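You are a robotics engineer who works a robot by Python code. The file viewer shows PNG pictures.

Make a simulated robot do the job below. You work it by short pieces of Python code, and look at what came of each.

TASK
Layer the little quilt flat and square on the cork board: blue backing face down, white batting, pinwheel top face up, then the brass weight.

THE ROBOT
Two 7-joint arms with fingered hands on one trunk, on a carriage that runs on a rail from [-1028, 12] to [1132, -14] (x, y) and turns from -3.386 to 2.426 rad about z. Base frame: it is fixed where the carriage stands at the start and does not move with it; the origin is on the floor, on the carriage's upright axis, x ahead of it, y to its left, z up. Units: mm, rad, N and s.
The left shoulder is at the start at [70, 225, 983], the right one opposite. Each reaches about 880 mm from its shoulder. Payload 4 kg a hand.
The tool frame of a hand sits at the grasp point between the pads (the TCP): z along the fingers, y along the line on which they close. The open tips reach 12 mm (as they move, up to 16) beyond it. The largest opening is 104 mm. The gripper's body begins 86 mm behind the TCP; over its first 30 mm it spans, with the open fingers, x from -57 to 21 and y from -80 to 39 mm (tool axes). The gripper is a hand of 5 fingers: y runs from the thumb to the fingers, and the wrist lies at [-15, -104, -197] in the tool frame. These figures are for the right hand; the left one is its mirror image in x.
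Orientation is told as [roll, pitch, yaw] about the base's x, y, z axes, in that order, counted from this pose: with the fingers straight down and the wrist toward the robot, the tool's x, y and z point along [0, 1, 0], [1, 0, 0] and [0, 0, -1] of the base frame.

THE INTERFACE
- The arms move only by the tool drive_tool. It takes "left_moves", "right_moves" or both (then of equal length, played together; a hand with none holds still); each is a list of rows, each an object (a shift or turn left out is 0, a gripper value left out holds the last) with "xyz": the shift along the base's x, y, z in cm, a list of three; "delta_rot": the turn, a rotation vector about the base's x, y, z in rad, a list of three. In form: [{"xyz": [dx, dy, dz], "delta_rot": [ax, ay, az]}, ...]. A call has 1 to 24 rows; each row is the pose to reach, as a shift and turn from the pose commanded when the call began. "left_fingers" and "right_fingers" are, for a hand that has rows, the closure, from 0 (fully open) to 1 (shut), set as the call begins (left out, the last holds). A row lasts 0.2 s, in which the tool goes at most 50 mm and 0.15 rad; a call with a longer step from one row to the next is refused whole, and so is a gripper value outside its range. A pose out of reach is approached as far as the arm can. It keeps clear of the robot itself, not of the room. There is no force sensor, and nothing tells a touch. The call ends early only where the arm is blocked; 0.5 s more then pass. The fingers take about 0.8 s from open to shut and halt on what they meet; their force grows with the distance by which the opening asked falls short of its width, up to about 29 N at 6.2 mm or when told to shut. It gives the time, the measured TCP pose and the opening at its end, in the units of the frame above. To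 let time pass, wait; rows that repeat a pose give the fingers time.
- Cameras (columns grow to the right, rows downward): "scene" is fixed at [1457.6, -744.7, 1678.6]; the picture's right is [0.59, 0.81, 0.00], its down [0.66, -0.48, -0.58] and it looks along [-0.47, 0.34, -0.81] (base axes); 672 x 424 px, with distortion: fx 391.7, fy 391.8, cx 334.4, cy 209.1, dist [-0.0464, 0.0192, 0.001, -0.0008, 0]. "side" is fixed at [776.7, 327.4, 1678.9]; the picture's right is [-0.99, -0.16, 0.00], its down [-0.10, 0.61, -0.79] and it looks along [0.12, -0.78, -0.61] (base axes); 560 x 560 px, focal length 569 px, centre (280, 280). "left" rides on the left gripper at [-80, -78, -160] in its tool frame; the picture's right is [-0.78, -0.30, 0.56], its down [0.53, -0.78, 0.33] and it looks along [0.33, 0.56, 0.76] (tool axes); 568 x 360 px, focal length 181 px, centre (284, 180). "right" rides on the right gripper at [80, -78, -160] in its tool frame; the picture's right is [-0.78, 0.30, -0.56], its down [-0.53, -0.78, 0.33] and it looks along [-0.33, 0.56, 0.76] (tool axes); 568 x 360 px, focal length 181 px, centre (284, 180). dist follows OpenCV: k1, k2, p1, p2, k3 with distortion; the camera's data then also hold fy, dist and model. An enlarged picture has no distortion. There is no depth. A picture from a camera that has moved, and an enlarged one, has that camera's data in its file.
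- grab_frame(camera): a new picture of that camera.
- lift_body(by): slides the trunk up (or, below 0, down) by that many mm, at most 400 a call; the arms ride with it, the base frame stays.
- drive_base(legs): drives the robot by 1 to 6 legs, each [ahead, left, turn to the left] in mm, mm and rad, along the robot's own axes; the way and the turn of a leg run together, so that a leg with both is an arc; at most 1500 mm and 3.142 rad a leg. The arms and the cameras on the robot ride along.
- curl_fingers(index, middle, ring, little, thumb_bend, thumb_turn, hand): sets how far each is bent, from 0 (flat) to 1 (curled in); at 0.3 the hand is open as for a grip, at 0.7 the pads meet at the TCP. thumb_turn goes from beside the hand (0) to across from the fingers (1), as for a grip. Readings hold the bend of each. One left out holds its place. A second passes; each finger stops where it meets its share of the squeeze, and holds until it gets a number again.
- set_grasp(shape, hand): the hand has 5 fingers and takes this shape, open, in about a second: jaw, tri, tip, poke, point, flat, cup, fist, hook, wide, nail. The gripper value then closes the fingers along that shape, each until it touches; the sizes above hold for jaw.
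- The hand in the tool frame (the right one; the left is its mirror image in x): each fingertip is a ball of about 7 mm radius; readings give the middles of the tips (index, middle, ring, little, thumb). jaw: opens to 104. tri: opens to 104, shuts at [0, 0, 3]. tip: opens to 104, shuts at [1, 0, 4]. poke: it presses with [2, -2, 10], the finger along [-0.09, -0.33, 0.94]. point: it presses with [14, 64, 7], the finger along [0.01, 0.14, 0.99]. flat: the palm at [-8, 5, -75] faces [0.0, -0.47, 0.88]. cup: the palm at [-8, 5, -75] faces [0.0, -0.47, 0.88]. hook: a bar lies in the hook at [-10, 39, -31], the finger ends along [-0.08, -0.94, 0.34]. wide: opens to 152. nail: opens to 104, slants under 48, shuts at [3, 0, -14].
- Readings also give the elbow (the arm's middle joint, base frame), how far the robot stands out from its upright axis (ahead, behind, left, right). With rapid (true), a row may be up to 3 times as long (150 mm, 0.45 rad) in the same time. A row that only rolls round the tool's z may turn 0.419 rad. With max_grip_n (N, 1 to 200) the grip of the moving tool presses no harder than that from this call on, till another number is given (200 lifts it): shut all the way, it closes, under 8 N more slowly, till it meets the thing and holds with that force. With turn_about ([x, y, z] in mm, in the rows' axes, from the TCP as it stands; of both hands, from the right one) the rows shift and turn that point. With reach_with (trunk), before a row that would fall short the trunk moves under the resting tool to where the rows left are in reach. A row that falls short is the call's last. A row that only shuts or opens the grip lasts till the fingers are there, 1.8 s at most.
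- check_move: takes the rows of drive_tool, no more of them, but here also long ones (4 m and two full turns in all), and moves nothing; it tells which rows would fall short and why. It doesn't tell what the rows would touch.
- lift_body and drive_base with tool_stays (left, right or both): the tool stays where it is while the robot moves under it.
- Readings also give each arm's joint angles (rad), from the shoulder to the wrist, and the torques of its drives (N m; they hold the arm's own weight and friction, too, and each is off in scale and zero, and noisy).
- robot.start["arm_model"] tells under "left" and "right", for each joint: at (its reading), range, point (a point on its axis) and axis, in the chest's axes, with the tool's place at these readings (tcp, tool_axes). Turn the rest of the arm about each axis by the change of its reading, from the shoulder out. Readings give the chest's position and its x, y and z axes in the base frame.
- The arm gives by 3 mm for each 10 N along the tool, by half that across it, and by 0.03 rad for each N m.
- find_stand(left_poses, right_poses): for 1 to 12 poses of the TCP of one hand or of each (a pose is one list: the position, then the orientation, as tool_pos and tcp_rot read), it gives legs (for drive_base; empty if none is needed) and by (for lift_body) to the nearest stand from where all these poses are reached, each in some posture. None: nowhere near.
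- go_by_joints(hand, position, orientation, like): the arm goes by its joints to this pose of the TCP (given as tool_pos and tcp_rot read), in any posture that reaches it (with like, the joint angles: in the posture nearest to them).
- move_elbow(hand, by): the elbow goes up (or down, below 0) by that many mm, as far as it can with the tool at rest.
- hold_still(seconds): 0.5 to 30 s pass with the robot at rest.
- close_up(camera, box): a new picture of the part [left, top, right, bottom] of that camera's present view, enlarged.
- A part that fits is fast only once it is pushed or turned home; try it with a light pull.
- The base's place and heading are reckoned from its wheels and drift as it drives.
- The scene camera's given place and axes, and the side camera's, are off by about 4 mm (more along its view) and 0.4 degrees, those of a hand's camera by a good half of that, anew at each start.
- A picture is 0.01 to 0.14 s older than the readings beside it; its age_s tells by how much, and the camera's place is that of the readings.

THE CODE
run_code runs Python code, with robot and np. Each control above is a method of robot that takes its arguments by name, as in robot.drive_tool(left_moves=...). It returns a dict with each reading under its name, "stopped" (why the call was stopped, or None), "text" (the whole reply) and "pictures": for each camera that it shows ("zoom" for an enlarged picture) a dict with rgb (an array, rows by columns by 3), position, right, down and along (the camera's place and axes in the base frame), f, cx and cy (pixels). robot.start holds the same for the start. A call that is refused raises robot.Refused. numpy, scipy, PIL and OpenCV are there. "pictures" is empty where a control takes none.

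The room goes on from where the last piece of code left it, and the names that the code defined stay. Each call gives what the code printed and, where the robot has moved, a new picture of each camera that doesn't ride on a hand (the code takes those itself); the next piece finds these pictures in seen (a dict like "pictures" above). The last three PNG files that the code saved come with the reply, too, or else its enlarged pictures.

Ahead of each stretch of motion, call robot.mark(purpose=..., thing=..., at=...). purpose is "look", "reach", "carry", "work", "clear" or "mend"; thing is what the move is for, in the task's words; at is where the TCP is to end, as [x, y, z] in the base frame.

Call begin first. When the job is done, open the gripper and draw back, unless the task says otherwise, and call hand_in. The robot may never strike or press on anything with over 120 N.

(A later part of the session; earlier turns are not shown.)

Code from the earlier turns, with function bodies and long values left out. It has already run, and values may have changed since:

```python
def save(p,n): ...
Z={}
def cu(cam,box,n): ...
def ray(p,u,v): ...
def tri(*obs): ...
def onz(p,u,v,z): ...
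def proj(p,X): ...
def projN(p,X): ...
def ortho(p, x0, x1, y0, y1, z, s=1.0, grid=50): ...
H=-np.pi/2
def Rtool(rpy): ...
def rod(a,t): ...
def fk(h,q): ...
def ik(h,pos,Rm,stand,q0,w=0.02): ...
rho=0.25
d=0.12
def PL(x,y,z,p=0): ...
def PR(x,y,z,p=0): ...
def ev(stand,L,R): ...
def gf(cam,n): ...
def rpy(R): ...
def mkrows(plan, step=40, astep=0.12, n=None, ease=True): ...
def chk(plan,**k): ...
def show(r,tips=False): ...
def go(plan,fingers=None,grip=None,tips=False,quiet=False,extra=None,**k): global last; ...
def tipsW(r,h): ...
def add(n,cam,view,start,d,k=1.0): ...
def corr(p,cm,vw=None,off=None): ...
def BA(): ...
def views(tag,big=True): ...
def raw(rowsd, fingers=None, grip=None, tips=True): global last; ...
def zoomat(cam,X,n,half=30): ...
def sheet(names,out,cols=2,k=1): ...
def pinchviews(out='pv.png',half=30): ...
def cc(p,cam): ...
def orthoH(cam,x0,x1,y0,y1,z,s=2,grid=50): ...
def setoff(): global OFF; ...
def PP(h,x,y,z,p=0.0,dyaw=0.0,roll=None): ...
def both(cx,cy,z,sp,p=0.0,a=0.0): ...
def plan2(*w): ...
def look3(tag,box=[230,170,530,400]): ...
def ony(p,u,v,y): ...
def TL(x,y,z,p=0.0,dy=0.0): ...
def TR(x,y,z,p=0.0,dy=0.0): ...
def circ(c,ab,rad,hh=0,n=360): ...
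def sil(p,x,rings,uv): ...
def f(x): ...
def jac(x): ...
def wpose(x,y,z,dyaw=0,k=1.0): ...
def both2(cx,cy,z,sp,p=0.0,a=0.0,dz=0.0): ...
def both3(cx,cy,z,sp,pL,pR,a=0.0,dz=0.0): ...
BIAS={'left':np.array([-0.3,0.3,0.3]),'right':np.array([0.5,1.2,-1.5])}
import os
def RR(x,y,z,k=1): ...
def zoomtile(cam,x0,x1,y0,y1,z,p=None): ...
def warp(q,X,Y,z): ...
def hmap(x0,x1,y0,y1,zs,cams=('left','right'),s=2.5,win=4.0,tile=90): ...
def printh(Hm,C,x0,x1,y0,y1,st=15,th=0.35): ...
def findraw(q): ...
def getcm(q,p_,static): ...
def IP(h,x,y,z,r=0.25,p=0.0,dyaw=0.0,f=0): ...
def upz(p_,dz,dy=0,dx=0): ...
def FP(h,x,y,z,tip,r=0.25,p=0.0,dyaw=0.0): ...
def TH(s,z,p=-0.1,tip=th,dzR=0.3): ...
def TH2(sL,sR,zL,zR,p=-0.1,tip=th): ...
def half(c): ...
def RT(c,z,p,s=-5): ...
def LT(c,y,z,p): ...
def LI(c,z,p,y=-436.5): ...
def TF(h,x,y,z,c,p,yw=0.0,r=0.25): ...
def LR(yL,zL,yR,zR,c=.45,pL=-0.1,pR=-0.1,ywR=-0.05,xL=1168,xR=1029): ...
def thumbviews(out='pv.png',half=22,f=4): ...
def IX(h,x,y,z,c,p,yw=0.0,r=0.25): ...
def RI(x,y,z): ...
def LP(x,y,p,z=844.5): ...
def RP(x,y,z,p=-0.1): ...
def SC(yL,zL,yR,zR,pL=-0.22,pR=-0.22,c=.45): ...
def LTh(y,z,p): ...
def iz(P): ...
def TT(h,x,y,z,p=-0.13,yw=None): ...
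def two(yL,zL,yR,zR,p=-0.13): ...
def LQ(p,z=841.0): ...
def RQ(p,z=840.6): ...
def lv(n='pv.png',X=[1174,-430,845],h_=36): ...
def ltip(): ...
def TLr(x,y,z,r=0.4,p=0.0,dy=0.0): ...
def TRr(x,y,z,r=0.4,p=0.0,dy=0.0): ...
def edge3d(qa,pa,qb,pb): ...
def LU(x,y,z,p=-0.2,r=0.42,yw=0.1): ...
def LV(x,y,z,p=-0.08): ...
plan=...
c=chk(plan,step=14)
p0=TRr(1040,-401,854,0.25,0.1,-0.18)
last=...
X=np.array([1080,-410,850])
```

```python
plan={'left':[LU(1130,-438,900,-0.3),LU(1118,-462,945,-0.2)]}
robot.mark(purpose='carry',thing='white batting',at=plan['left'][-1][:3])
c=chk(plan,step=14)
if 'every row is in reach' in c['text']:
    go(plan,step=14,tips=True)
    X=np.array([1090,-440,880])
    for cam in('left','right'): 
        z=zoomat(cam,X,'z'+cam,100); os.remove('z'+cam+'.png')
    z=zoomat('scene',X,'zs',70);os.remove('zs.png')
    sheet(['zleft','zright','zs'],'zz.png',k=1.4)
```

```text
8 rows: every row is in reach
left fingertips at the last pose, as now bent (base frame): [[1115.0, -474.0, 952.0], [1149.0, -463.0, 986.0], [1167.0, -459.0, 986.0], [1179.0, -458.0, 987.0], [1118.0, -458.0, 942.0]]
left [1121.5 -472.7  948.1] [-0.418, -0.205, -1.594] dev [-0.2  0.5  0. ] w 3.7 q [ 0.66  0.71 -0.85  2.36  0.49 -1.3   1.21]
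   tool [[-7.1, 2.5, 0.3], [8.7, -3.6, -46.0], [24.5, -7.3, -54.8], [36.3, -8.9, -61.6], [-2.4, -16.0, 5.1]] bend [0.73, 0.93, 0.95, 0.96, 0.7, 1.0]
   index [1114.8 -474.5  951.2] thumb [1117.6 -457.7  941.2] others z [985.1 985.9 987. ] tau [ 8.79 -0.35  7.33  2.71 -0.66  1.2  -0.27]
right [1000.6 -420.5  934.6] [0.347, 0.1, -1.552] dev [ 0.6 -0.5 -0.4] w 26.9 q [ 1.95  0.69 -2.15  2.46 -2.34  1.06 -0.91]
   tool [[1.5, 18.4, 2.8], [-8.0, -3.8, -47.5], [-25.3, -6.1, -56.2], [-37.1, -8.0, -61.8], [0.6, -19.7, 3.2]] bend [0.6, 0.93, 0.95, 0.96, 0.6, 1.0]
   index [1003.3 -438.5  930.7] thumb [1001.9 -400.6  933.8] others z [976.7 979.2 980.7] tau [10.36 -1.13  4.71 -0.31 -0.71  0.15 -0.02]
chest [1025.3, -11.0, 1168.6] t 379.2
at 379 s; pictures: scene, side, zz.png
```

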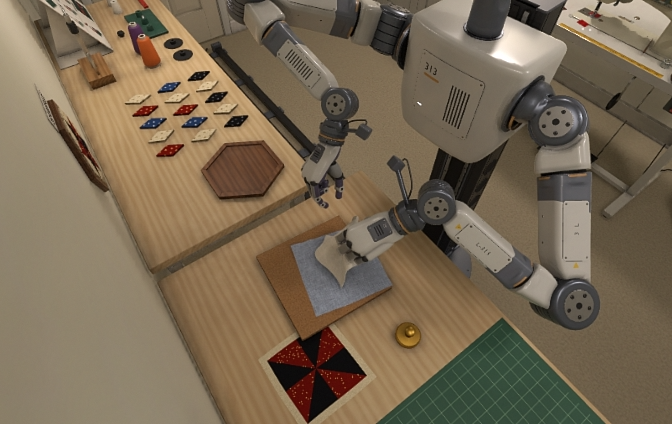

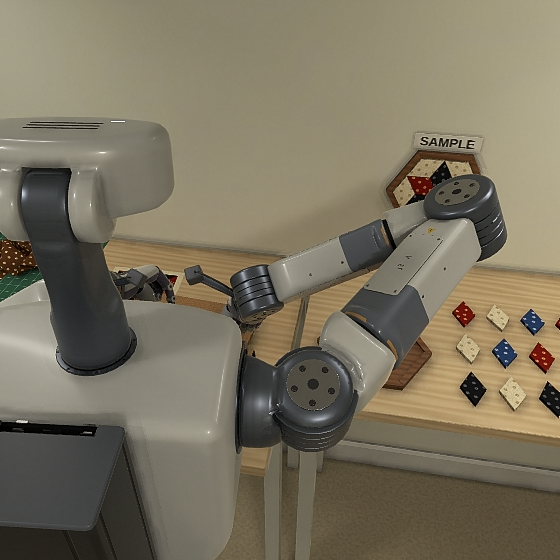

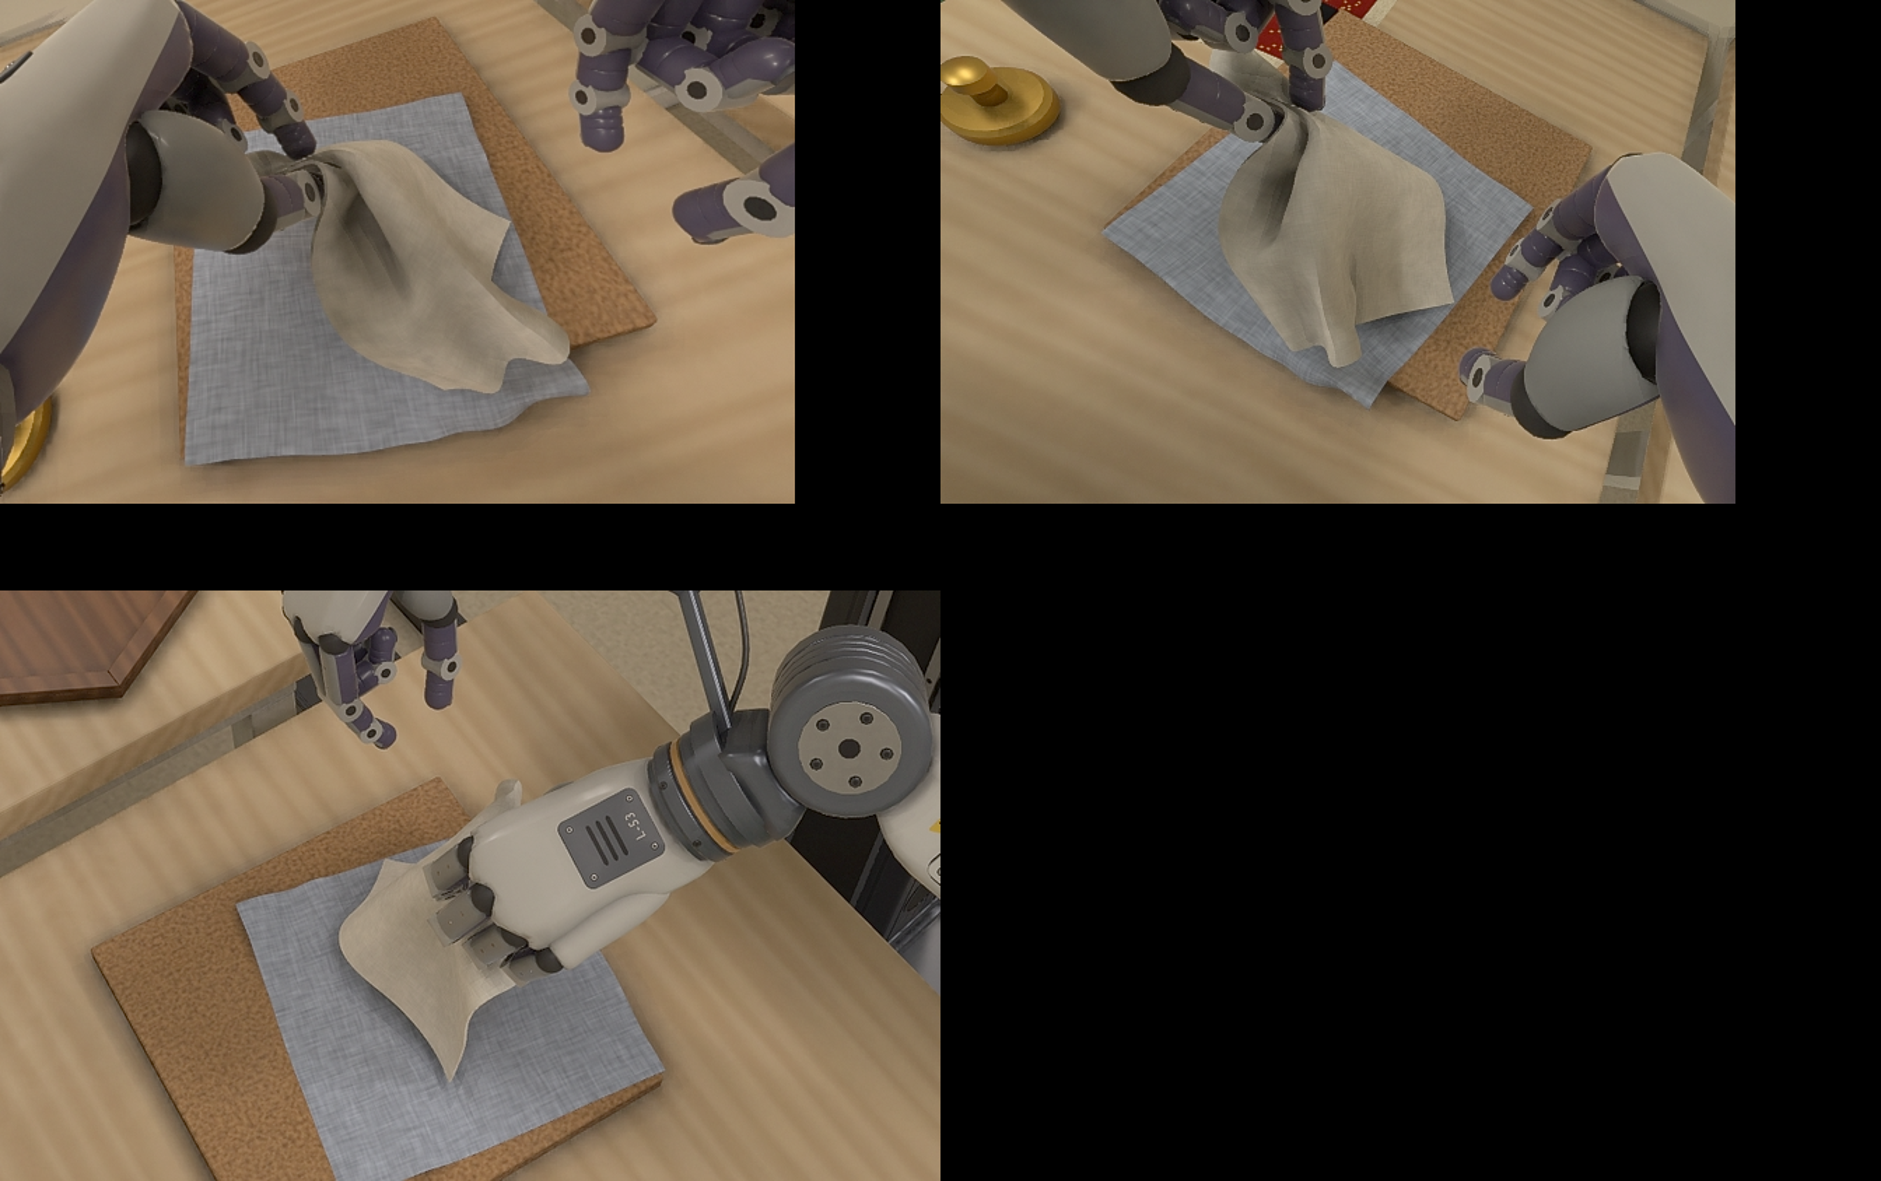

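```python
pl={'left':[LU(1125,-480,1010,-0.1),LU(1190,-485,1060,0.0,0.3),LU(1285,-480,1070,0.0,0.3)],
    'right':[TRr(985,-450,935,0.3,0.1,-0.1),TRr(1000,-510,925,0.27,0.1,-0.1),IX('right',1065,-555,885,0.78,0.15,-0.15)]}
robot.mark(purpose='mend',thing='blue backing',at=pl['right'][-1][:3])
c=chk(pl,step=25)
if 'every row is in reach' in c['text']:
    go(pl,step=25,tips=True)
    sheet([orthoH(c,950,1260,-660,-320,833,2.2,25) for c in('scene','right','left')],'o.png',cols=3)
    gf('left','l');gf('right','r');sheet(['l','r'],'zz.png',k=1.5)
```

```text
13 rows: every row is in reach
left fingertips at the last pose, as now bent (base frame): [[1281.0, -493.0, 1074.0], [1311.0, -489.0, 1114.0], [1328.0, -485.0, 1117.0], [1341.0, -484.0, 1119.0], [1285.0, -475.0, 1067.0]]
right fingertips at the last pose, as now bent (base frame): [[1065.0, -556.0, 887.0], [1045.0, -540.0, 936.0], [1026.0, -537.0, 941.0], [1014.0, -536.0, 944.0], [1066.0, -518.0, 892.0]]
left [1287.6 -492.5 1072.5] [-0.3, -0.003, -1.595] dev [-0.9 -0.8  1.2] w 4.1 q [ 0.95  0.97 -0.5   2.12  1.25 -1.55  0.84]
   tool [[-6.6, 1.0, -1.7], [8.7, -3.6, -46.0], [24.5, -7.3, -54.8], [36.3, -8.9, -61.6], [-2.4, -16.0, 5.1]] bend [0.73, 0.93, 0.95, 0.96, 0.7, 1.0]
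   index [1281.8 -493.3 1076.1] thumb [1284.2 -476.4 1068.3] others z [1113.9 1117.6 1120.6] tau [ 9.56  1.61  7.83  0.29 -0.4   1.16 -0.17]
right [1062.8 -539.   892.8] [0.253, 0.144, -1.596] dev [-1.2 -0.7 -0.5] w 26.9 q [ 1.86  0.39 -2.15  1.91 -2.1   0.92 -1.13]
   tool [[1.5, 18.4, 2.8], [-8.0, -3.8, -47.5], [-25.3, -6.1, -56.2], [-37.1, -8.0, -61.8], [0.6, -19.7, 3.2]] bend [0.6, 0.93, 0.95, 0.96, 0.6, 1.0]
   index [1064.5 -556.9  887.8] thumb [1064.7 -519.1  892.7] others z [936.9 941.3 944. ] tau [14.25  0.34  5.85 -1.21 -0.62  0.11  0.05]
chest [1025.5, -11.0, 1169.1] t 382.4
at 383 s; pictures: scene, side, l.png, r.png, zz.png
```

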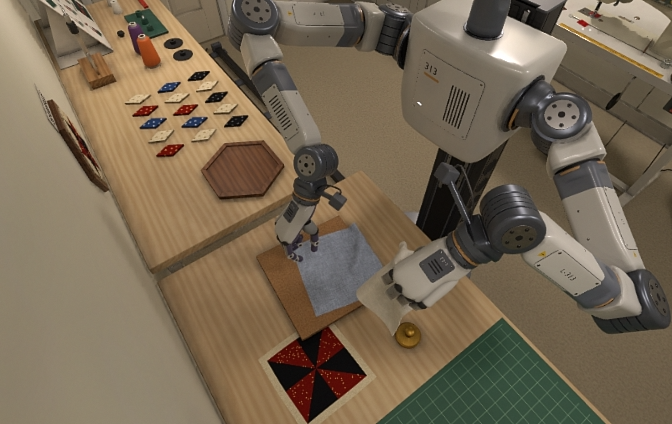

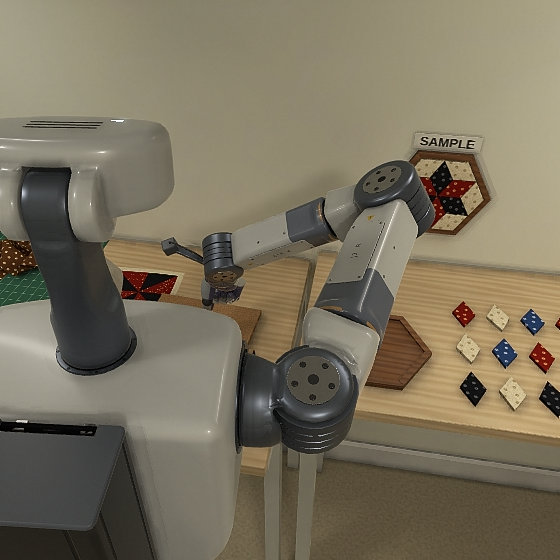

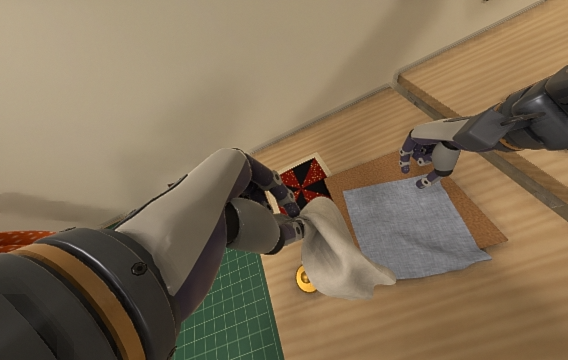

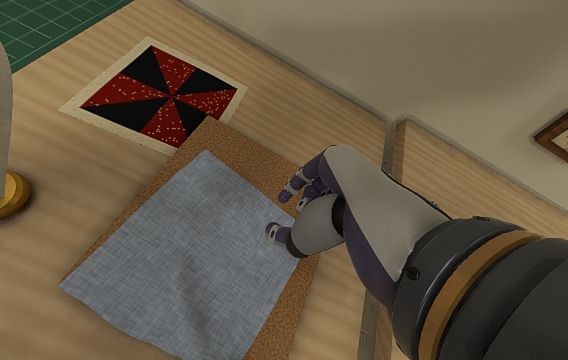

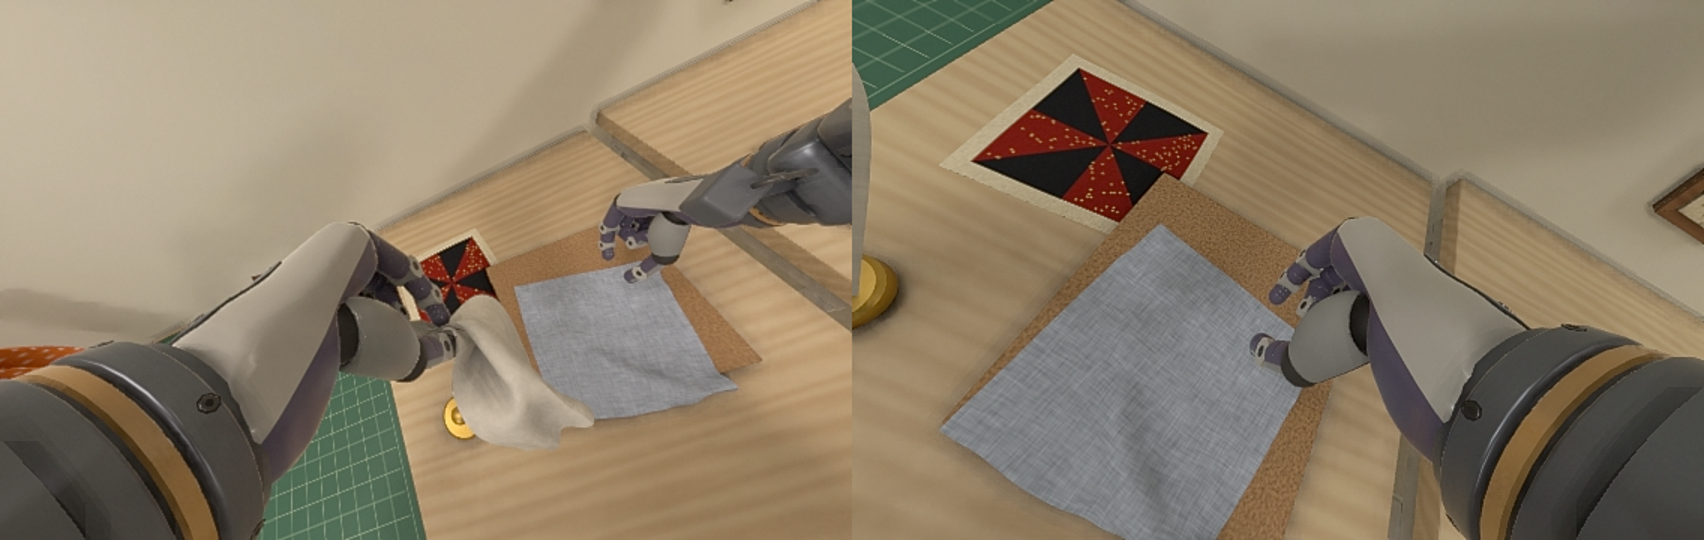

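View /workspace/o.png

```text
The path /workspace/o.png does not exist. Please provide a valid path.
```

```python
print(os.getcwd())
sheet([orthoH(c,950,1260,-660,-320,833,2.6,25) for c in('scene','right')],'o.png',cols=2)
Hm,CF=hmap(1000,1220,-590,-350,np.arange(818,860,1.0))
printh(Hm,CF,1000,1220,-590,-350,12,0.5)
import glob
for f_ in glob.glob('*_zoom.png'): os.remove(f_)
```

```text
/workdir/runs/start0
     1215 1203 1191 1179 1167 1155 1143 1131 1119 1107 1095 1083 1071 1059 1047 1035 1023 1011
-585    .  7.0  8.0  8.0  4.0 -1.0 -1.0 -3.0    .    . 10.0  9.0    .    .    .    .    .    .
-573    .    .  8.0  8.0    .  9.0  8.0  1.0    .  1.0 -1.0 -3.0    .    .    .    .    .    .
-561    .    .  8.0  8.0    .    .  2.0    .    .    . -1.0    .    . -1.0 -2.0    .    .    .
-549    .    .  9.0    . 10.0    .    .    .    .    .    .    .    .    .    .    .    .    .
-537    .  7.0  8.0    .    .    .  2.0    . 10.0 10.0    .    .    .    .    .    .    .    .
-525    .  7.0  7.0    .    .  8.0    .  1.0 -1.0    .    .    .    .    .    .    .    .    .
-513    .  7.0    .    .    .  8.0    .    .    .    .    .    . 12.0    .    .    .    .    .
-501    .  7.0  8.0    .    .    .    .    .    .    .    .    .    .    .    .    .    .    .
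-489    .  7.0    .    .    .    .    .    .    .    .    .    . 13.0    . -2.0    . 23.0 20.0
-477    .    .    .    .    .  3.0    .    .  0.0  1.0    .    .    .    .    . 15.0 19.0    .
-465    .    . -1.0  0.0  8.0    .    .    .    .    .    .    .    .    .    .    . 19.0    .
-453    .    .  0.0    .    .    .    .    .    .  0.0    .    . 14.0    .    .    .    .    .
-441    .    .    .    .    .    .    .    .    .    . 11.0    .    .    .    . 18.0    .    .
-429    .    .    .    .    .    .    .    .    .    .    . 13.0    .    .    . 20.0    .    .
-417    .    .    .  0.0    .    .    .    .    .    .    .    .    .    .  0.0 18.0    .    .
-405    .    .    .    .    .    .    .    .    .    .    .    .    .    .    .    .    .    .
-393 -11.0 24.0    .  3.0  2.0  0.0    .    .    .    .    .    .    .    .    .    .    .    .
-381 -12.0    .    .  0.0  0.0 -1.0 -4.0 -7.0 -7.0  4.0    .    .    .    .    .    .    .    .
-369 -12.0 -12.0 -12.0 -12.0    .    .    .    .    .    .    .    .    .    .    .    .    .    .
-357    .  3.0    .    .    .    .    .    .    .    .    .    .    .    .    .    .    .    .
at 383 s; pictures: o.png
```

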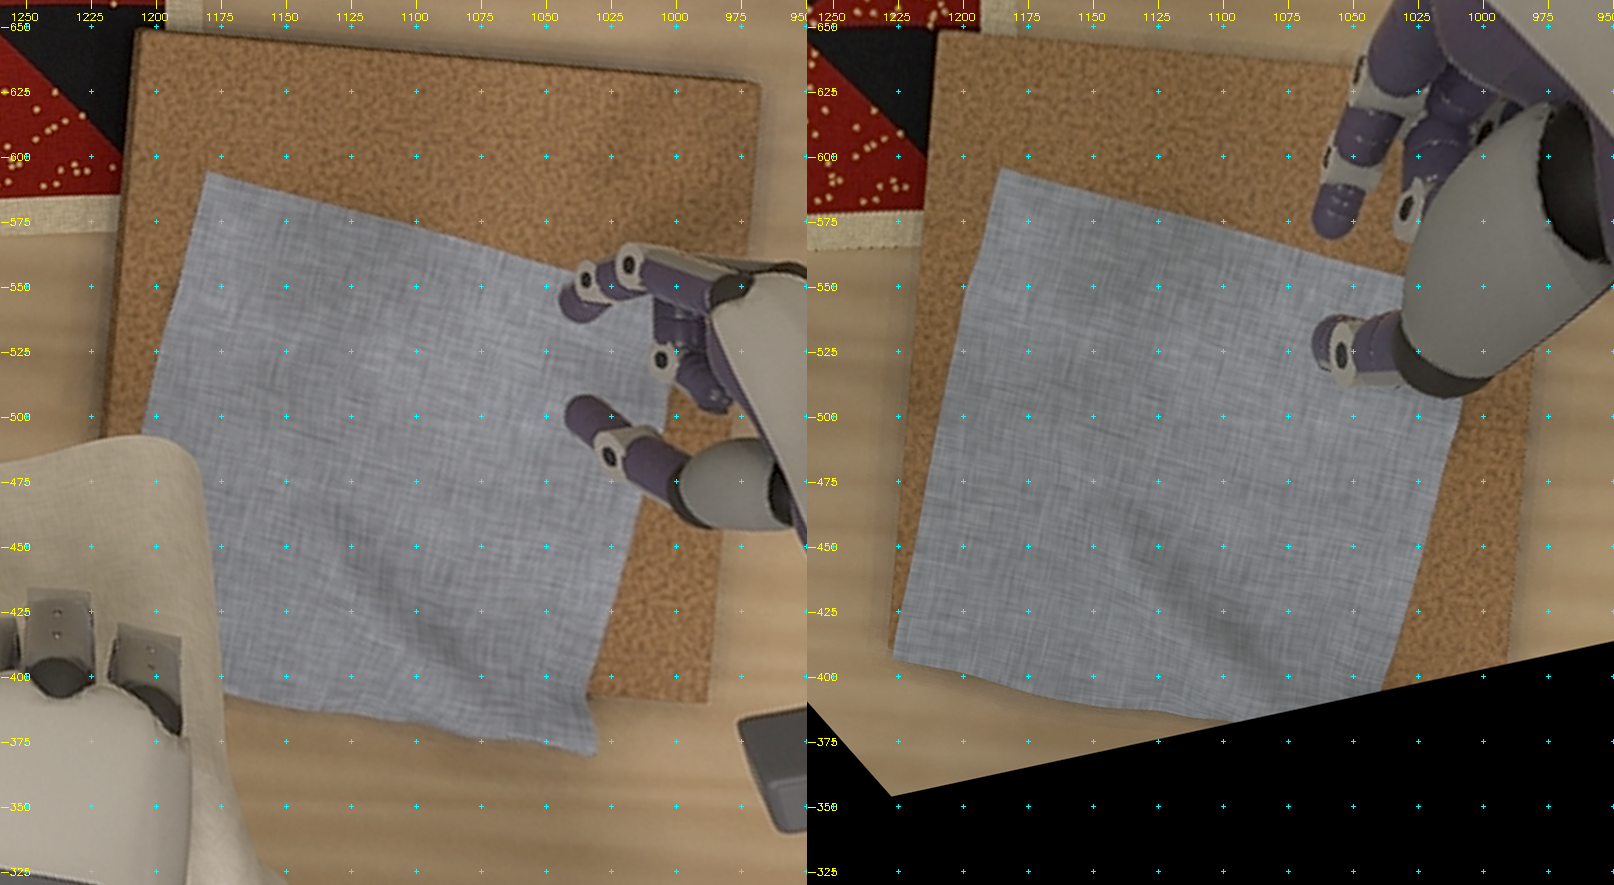

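```python
print(BIAS,H,d,rho)
ti=[1.5,18.4,2.8]
def RI(x,y,z,p=0.2,yw=-0.15,r=0.25): return FP('right',x,y,z,ti,r,p,yw)
def rtip():
    R_=Rtool(last['right_tcp_rot']);P_=np.array(last['right_tool_pos']);print('R index',np.round(P_+R_@last['right_fingertips'][0],1),'thumb',np.round(P_+R_@last['right_fingertips'][4],1),last['right_fingertips'][0],last['right_fingertips'][4],last['right_bend'])
robot.mark(purpose='work',thing='blue backing',at=RI(1064,-602,839)[:3])
raw({'right':[RI(1064.5,-554,870,0.17),RI(1064,-552.5,854),RI(1064,-552,845),RI(1064,-552,840.5),RI(1064,-552,838.5)]},tips=False);rtip()
```

```text
{'left': array([-0.3,  0.3,  0.3]), 'right': array([ 0.5,  1.2, -1.5])} -1.5707963267948966 0.12 0.25
left [1288.5 -489.6 1071.4] [-0.3, -0.003, -1.595] dev [0.  2.1 0.1] w 4.1 q [ 0.95  0.97 -0.5   2.13  1.25 -1.55  0.84]
right [1061.9 -536.6  846.8] [0.254, 0.193, -1.598] dev [ 0.  -1.   0.8] w 23.8 q [ 1.77  0.37 -2.19  1.85 -2.14  0.85 -1.12]
chest [1025.6, -12.3, 1171.0] t 384.5
R index [1061.8 -552.8  840.2] thumb [1063.8 -516.7  847.7] [-0.5, 17.2, 3.3] [0.6, -19.7, 3.2] [0.62, 0.93, 0.95, 0.96, 0.6, 1.0]
at 385 s; pictures: scene, side
```

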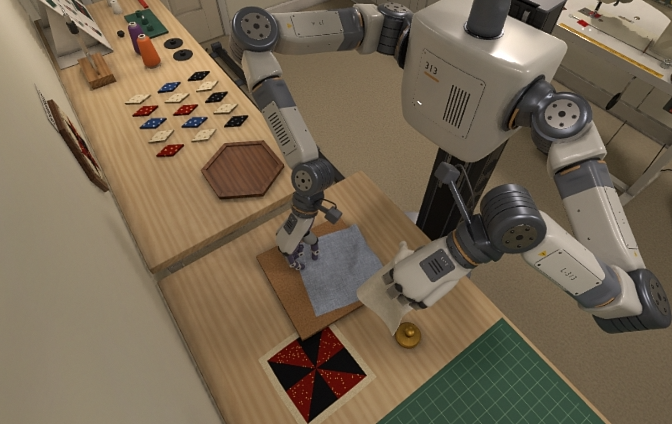

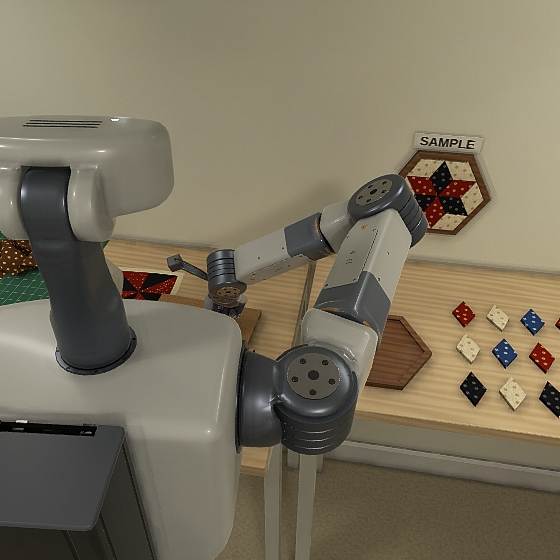

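```python
raw({'right':[RI(1064.5,-552-s,838.9,0.2,-0.15+0.16*s/50) for s in(3,8,14,20,25)]},tips=False);rtip()
sheet([orthoH(c,950,1260,-660,-340,833,2.4,25) for c in('scene','right')],'o.png',cols=2)
```

```text
left [1288.5 -489.4 1071.6] [-0.3, -0.003, -1.595] dev [0.  2.3 0.3] w 4.1 q [ 0.95  0.97 -0.5   2.13  1.25 -1.55  0.84]
right [1061.1 -559.5  847. ] [0.252, 0.192, -1.52] dev [0.1 1.3 0.6] w 24.1 q [ 1.77  0.37 -2.2   1.76 -2.06  0.76 -1.3 ]
chest [1025.6, -12.0, 1170.9] t 386.1
R index [1063.5 -575.8  839.2] thumb [1061.5 -539.6  847.9] [0.4, 17.6, 4.8] [0.6, -19.7, 3.2] [0.61, 0.93, 0.95, 0.96, 0.6, 1.0]
at 386 s; pictures: scene, side, o.png
```

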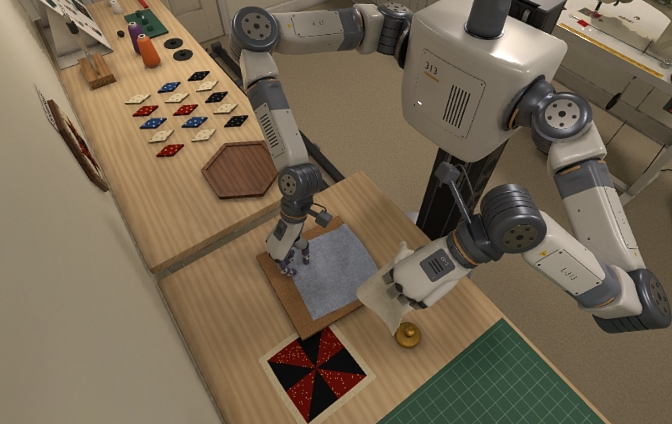

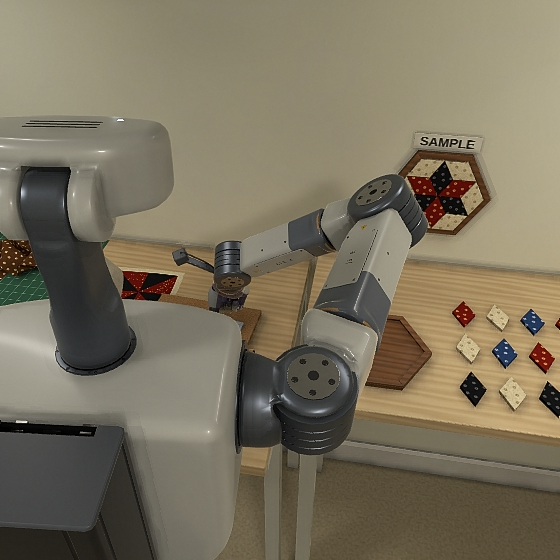

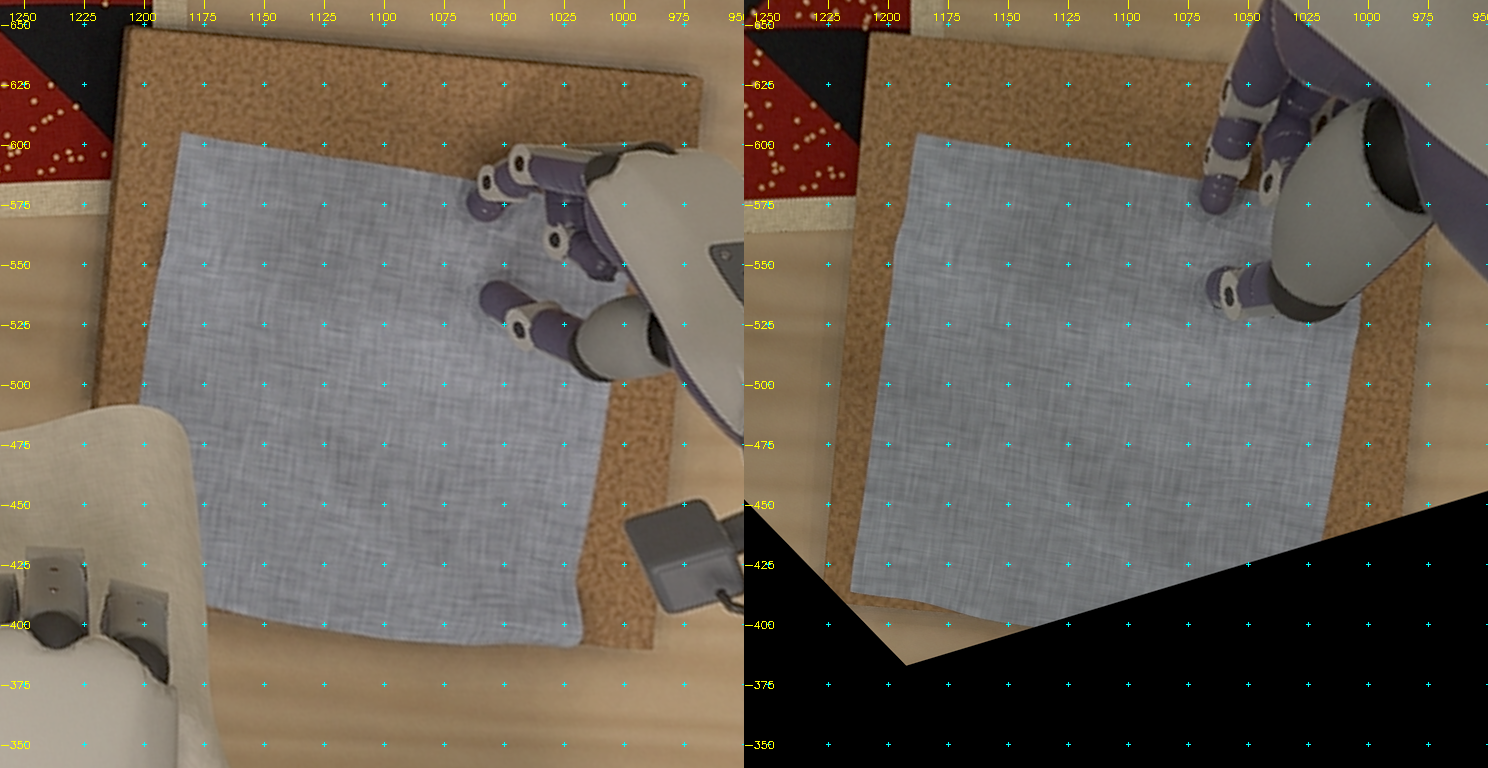

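```python
rows=[RI(1064.5-3.0*s/26.5,-577-s,838.9,0.2,-0.07+0.02*s/26.5) for s in(4,10,16,22,25.5,26.5)]
rows+=[RI(1061.5,-603.5,841,0.2,-0.05),RI(1061,-603,850,0.2,-0.05),RI(1050,-590,875,0.2,-0.05),RI(1030,-560,895,0.18,-0.05),RI(1015,-530,905,0.16,-0.05),RI(1010,-520,908,0.15,-0.05)]
raw({'right':rows},tips=False);rtip()
sheet([orthoH(c,950,1260,-660,-340,833,2.4,25) for c in('scene','right')],'o.png',cols=2)
for cam in('left','right'): 
    z=zoomat(cam,[1030,-440,835],'z'+cam,50); os.remove('z'+cam+'.png')
sheet(['zleft','zright'],'zz.png',k=1.4)
```

```text
left [1288.5 -490.1 1071.3] [-0.3, -0.001, -1.595] dev [0.  1.6 0. ] w 4.1 q [ 0.96  0.97 -0.5   2.12  1.26 -1.56  0.85]
right [1005.8 -502.7  914.1] [0.251, 0.148, -1.499] dev [-0.3  0.9 -0.5] w 25.0 q [ 1.97  0.59 -2.21  2.13 -2.11  0.87 -1.24]
chest [1025.1, -12.1, 1164.7] t 388.9
R index [1008.2 -521.5  906.9] thumb [1005.7 -482.7  914.1] [-0.1, 19.8, 4.4] [0.6, -19.7, 3.2] [0.6, 0.93, 0.95, 0.96, 0.6, 1.0]
at 389 s; pictures: scene, side, o.png, zz.png
```

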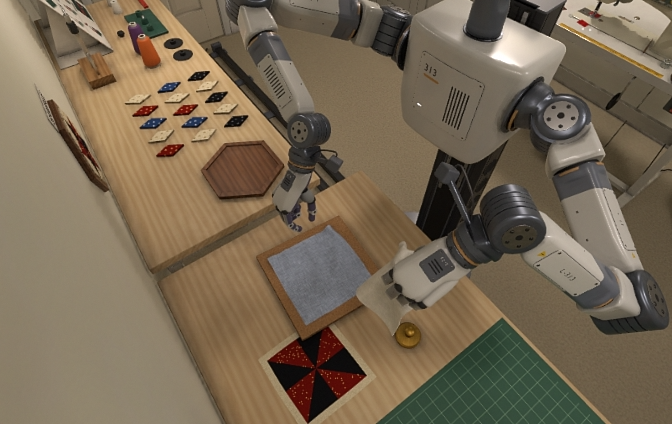

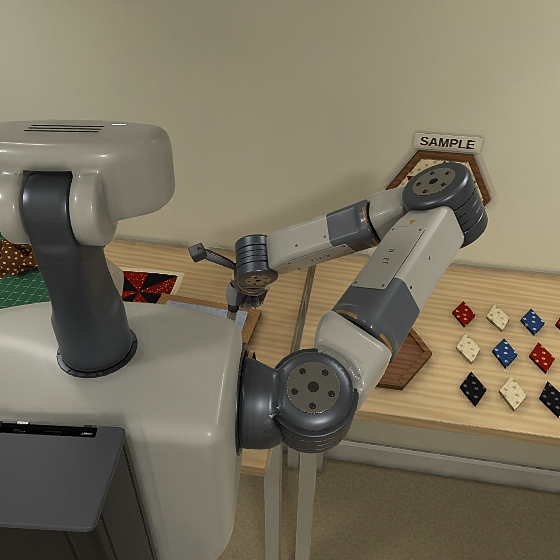

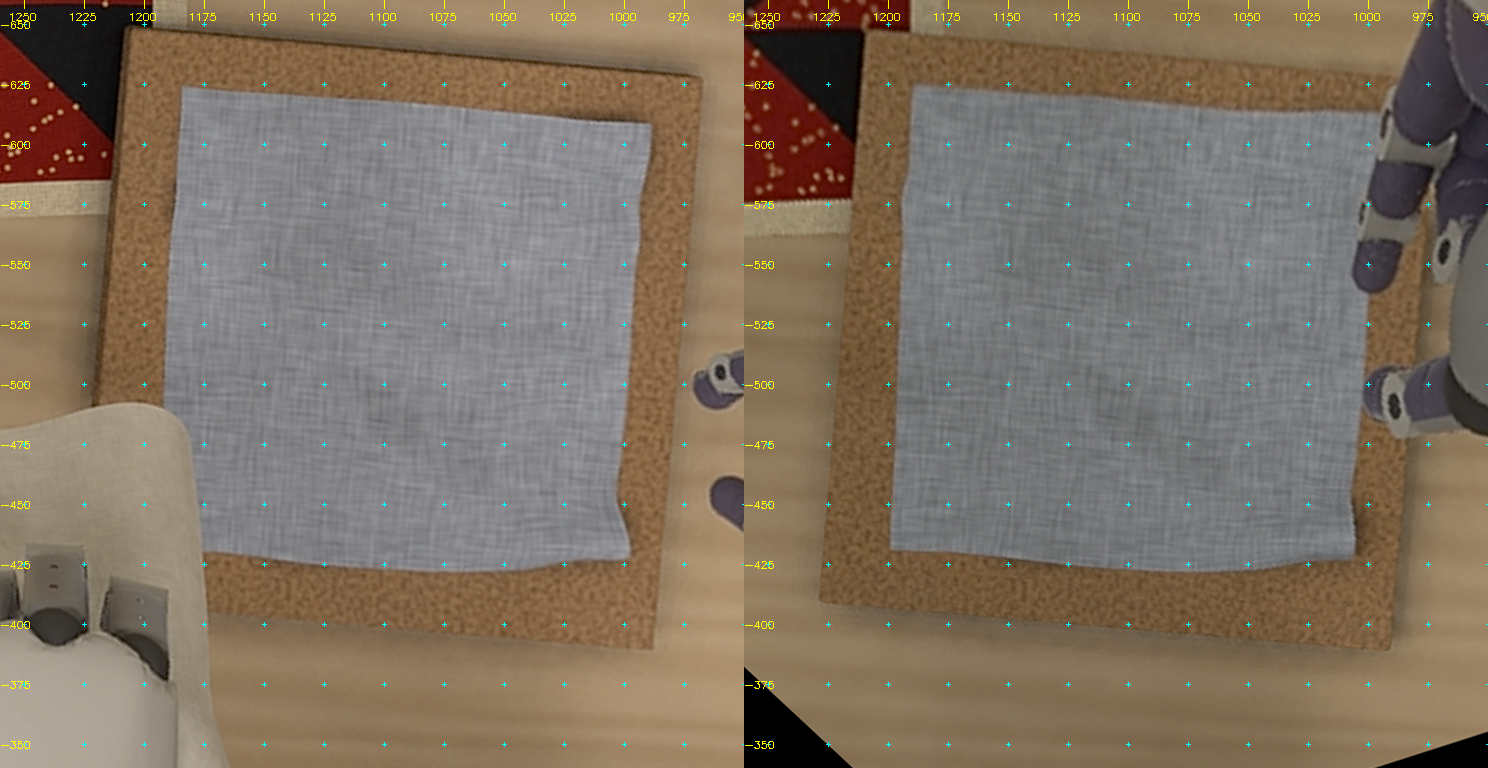

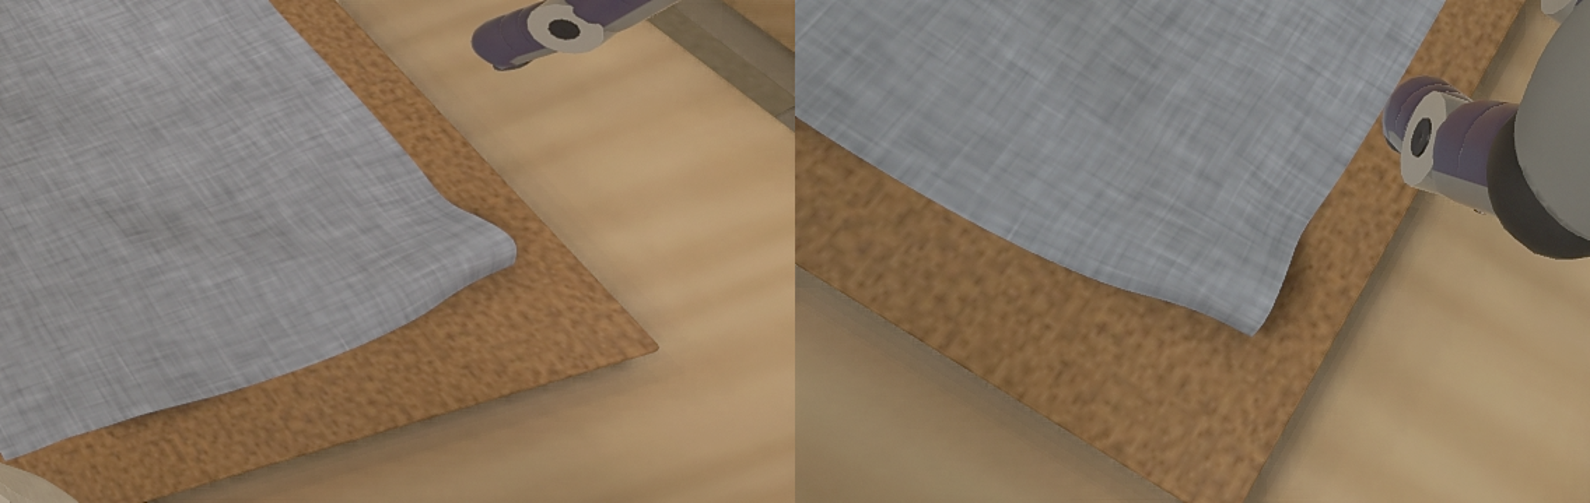

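```python
for cam in('left','right'): 
    z=zoomat(cam,[1015,-432,838],'z'+cam,30 if cam=='right' else 30); os.remove('z'+cam+'.png')
z=zoomat('scene',[1015,-432,838],'zs',35);os.remove('zs.png')
z=zoomat('side',[1015,-432,838],'zd',45);os.remove('zd.png')
sheet(['zleft','zright','zs','zd'],'zz.png',k=1.4)
```

```text
at 389 s; pictures: zz.png
```

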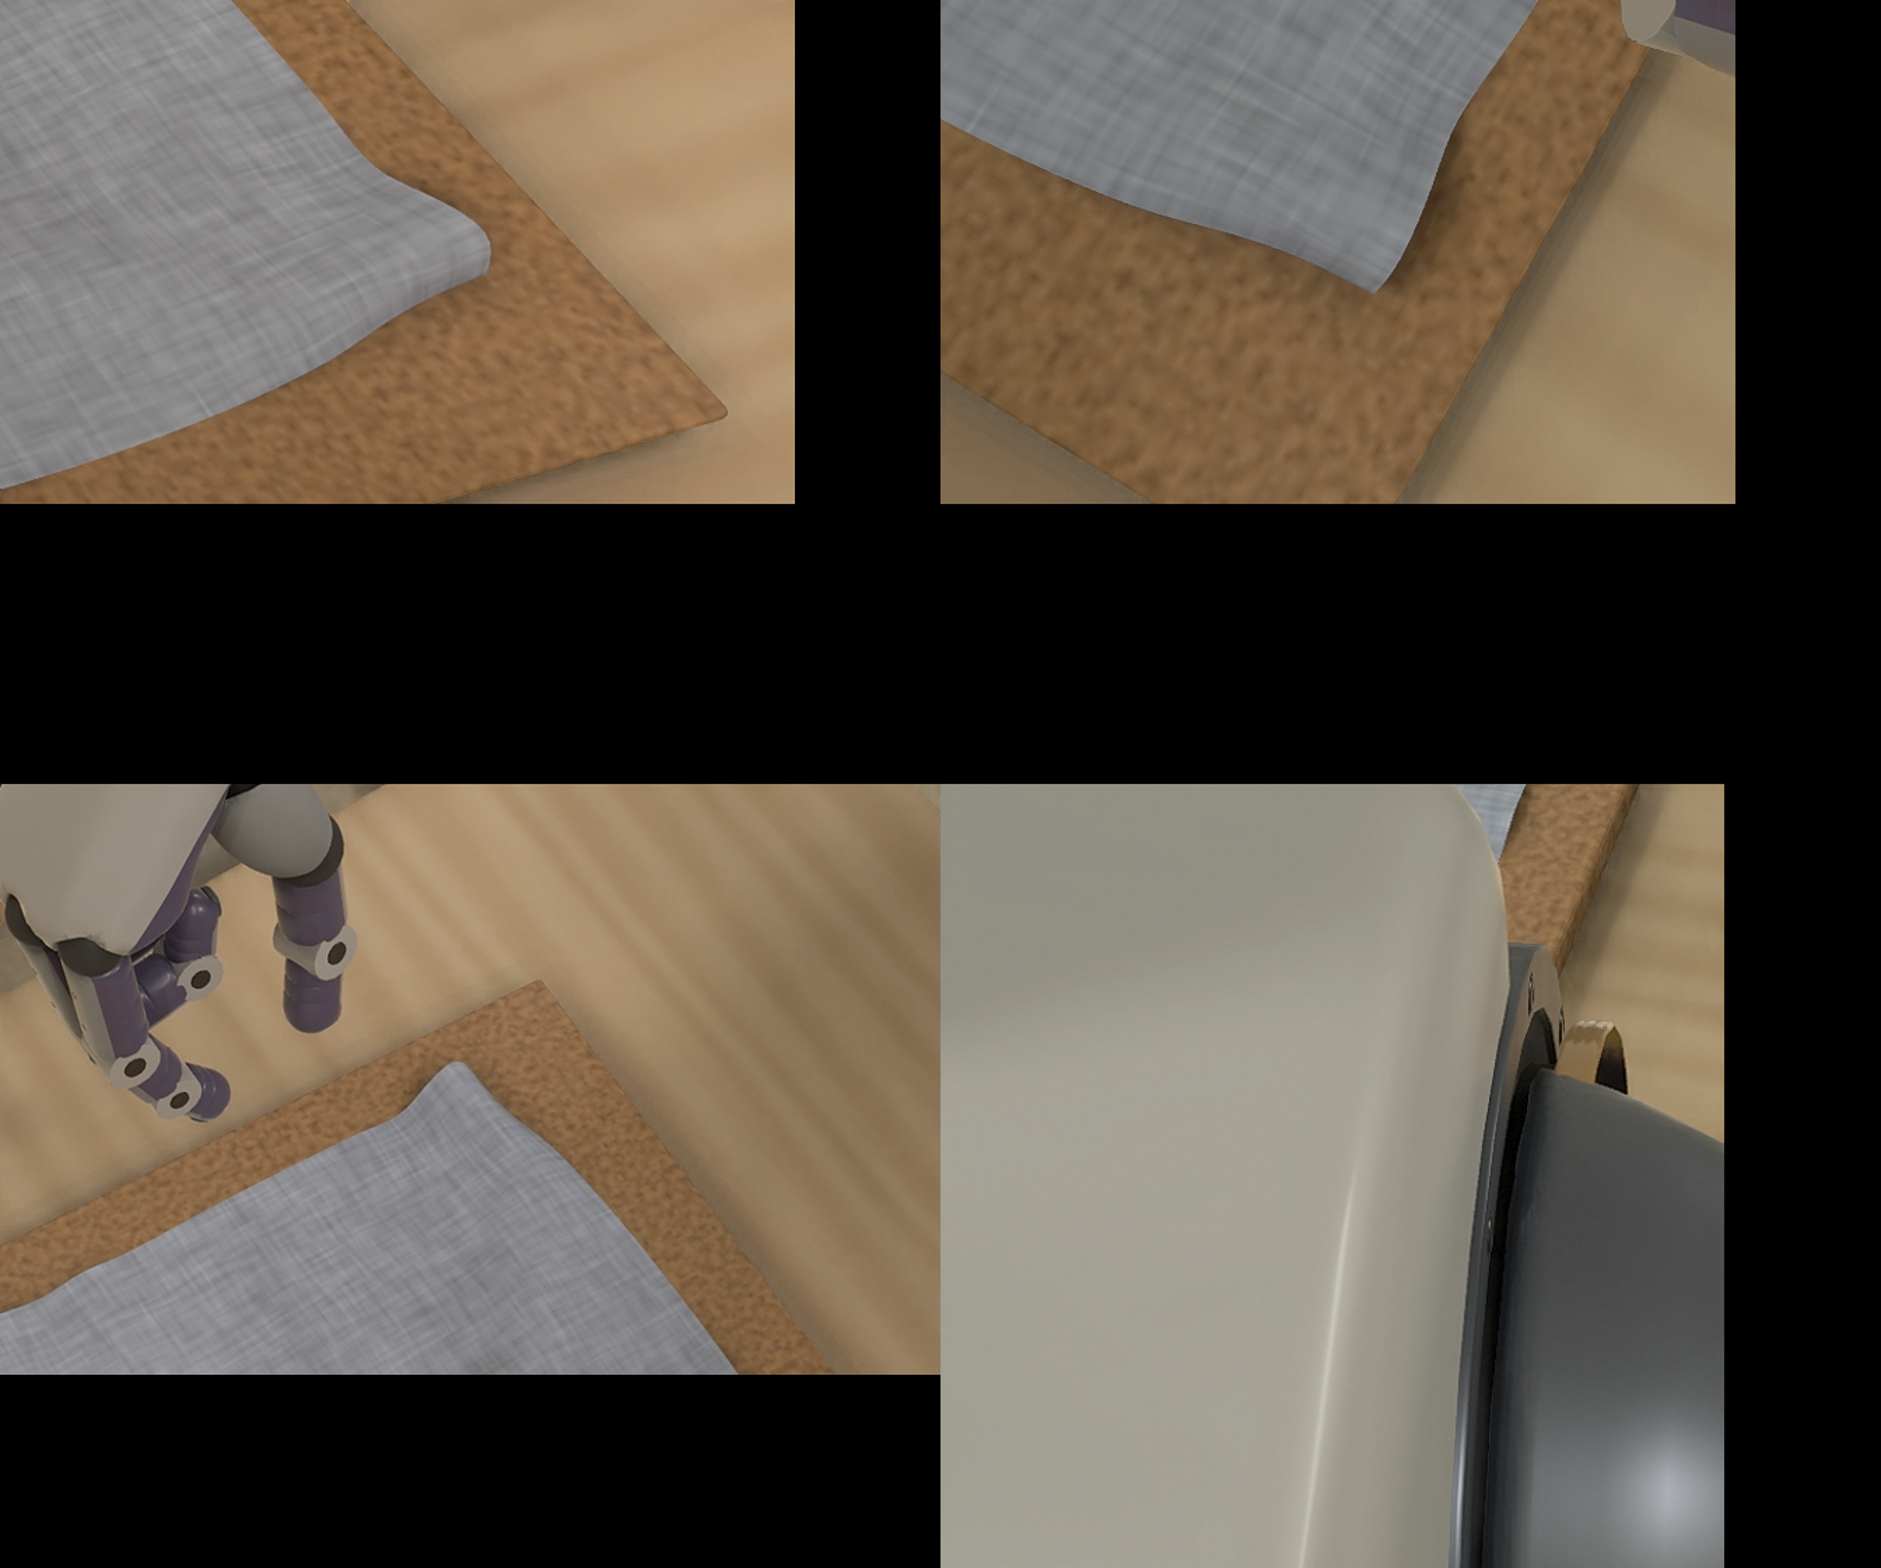

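```python
qa=cc(Z['zleft'],'left');qb=cc(Z['zright'],'right');k=1.4
pa=[(u/k,v/k) for u,v in[(270,42),(330,115),(375,168),(420,192),(460,215),(485,238),(491,255),(487,273)]]
pb=[((u-941)/k,v/k) for u,v in[(1540,0),(1500,55),(1465,105),(1445,150),(1430,195),(1410,245),(1392,275),(1375,293)]]
for r_ in edge3d(qa,pa,qb,pb): print(r_)
print('corner',tri((qa,487/k,273/k),(qb,(1375-941)/k,293/k)))
print('board',tri((qa,727/k,413/k),(qb,(1345-941)/k,600/k))[0], onz(qa,727/k,413/k,832))
pa=[(u/k,v/k) for u,v in[(450,285),(410,305),(370,335),(320,365),(250,400),(150,440)]]
pb=[((u-941)/k,v/k) for u,v in[(1375,293),(1320,265),(1270,243),(1200,225),(1140,205),(1050,168),(945,122)]]
for r_ in edge3d(qa,pa,qb,pb): print(r_)
```

```text
(array([1005. , -480. ,  839.8]), [4.8, 4.8])
(array([1005.7, -466.1,  836.5]), [0.0, 0.0])
(array([1007.1, -452.6,  836.2]), [0.0, 0.0])
(array([1006.7, -444.5,  840.8]), [0.0, 0.0])
(array([1006.3, -437.3,  844.2]), [0.0, 0.0])
(array([1006.5, -431.6,  844.7]), [0.0, 0.0])
(array([1007.1, -428.4,  842.9]), [0.0, 0.0])
(array([1006.4, -426.5,  836. ]), [0.6, 0.6])
corner (array([1006.4, -426.5,  836. ]), [0.6, 0.6])
board [ 988.9 -389.   829.8] [ 989.8 -388.   832. ]
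(array([1010.1, -426.7,  829.8]), [0.0, 0.0])
(array([1016.4, -426.3,  824.3]), [0.0, 0.0])
(array([1014. , -424.5,  799.8]), [0.0, 0.0])
(array([1019.5, -423.2,  784.5]), [0.0, 0.0])
(array([1054. , -421.5,  817.6]), [0.0, 0.0])
(array([1077. , -421.1,  817.5]), [0.7, 0.7])
at 389 s; pictures: none, as the robot has not moved
```

```python
ti=[0.5,19.2,3.8]
robot.mark(purpose='work',thing='blue backing',at=RI(1013,-422,839)[:3])
pl={'right':[RI(1012,-460,885,0.18,-0.08),RI(1013,-421,862,0.2,-0.1),RI(1013,-421,853,0.2,-0.1)]}
chk(pl,step=25);go(pl,step=25,quiet=True);rtip()
raw({'right':[RI(1013,y,z,0.2,-0.1) for y,z in[(-424,848.5),(-427.5,844),(-430,840.5),(-431,838.8)]]},tips=False);rtip()
for cam in('left','right'): 
    z=zoomat(cam,[1015,-432,838],'z'+cam,30); os.remove('z'+cam+'.png')
sheet(['zleft','zright'],'zz.png',k=1.4)
```

```text
7 rows: every row is in reach
right fingertips at the last pose, as now bent (base frame): [[1012.0, -422.0, 853.0], [992.0, -409.0, 904.0], [973.0, -407.0, 909.0], [961.0, -407.0, 912.0], [1011.0, -384.0, 862.0]]
R index [1012.  -423.   853.2] thumb [1011.5 -384.6  862.3] [-0.1, 19.8, 4.4] [0.6, -19.7, 3.2] [0.6, 0.93, 0.95, 0.96, 0.6, 1.0]
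left [1288.5 -489.8 1071.4] [-0.304, -0.003, -1.596] dev [0.  1.9 0.1] w 4.1 q [ 0.95  0.97 -0.5   2.13  1.25 -1.54  0.84]
right [1010.1 -414.6  848. ] [0.253, 0.196, -1.547] dev [-0.6 -0.5  0.4] w 24.9 q [ 1.76  0.53 -2.24  2.3  -2.42  1.05 -0.88]
chest [1025.8, -11.7, 1171.1] t 391.9
R index [1011.1 -430.6  841.7] thumb [1011.  -394.7  848.9] [-0.2, 16.9, 3.1] [0.6, -19.7, 3.2] [0.62, 0.93, 0.95, 0.96, 0.6, 1.0]
at 392 s; pictures: scene, side, zz.png
```

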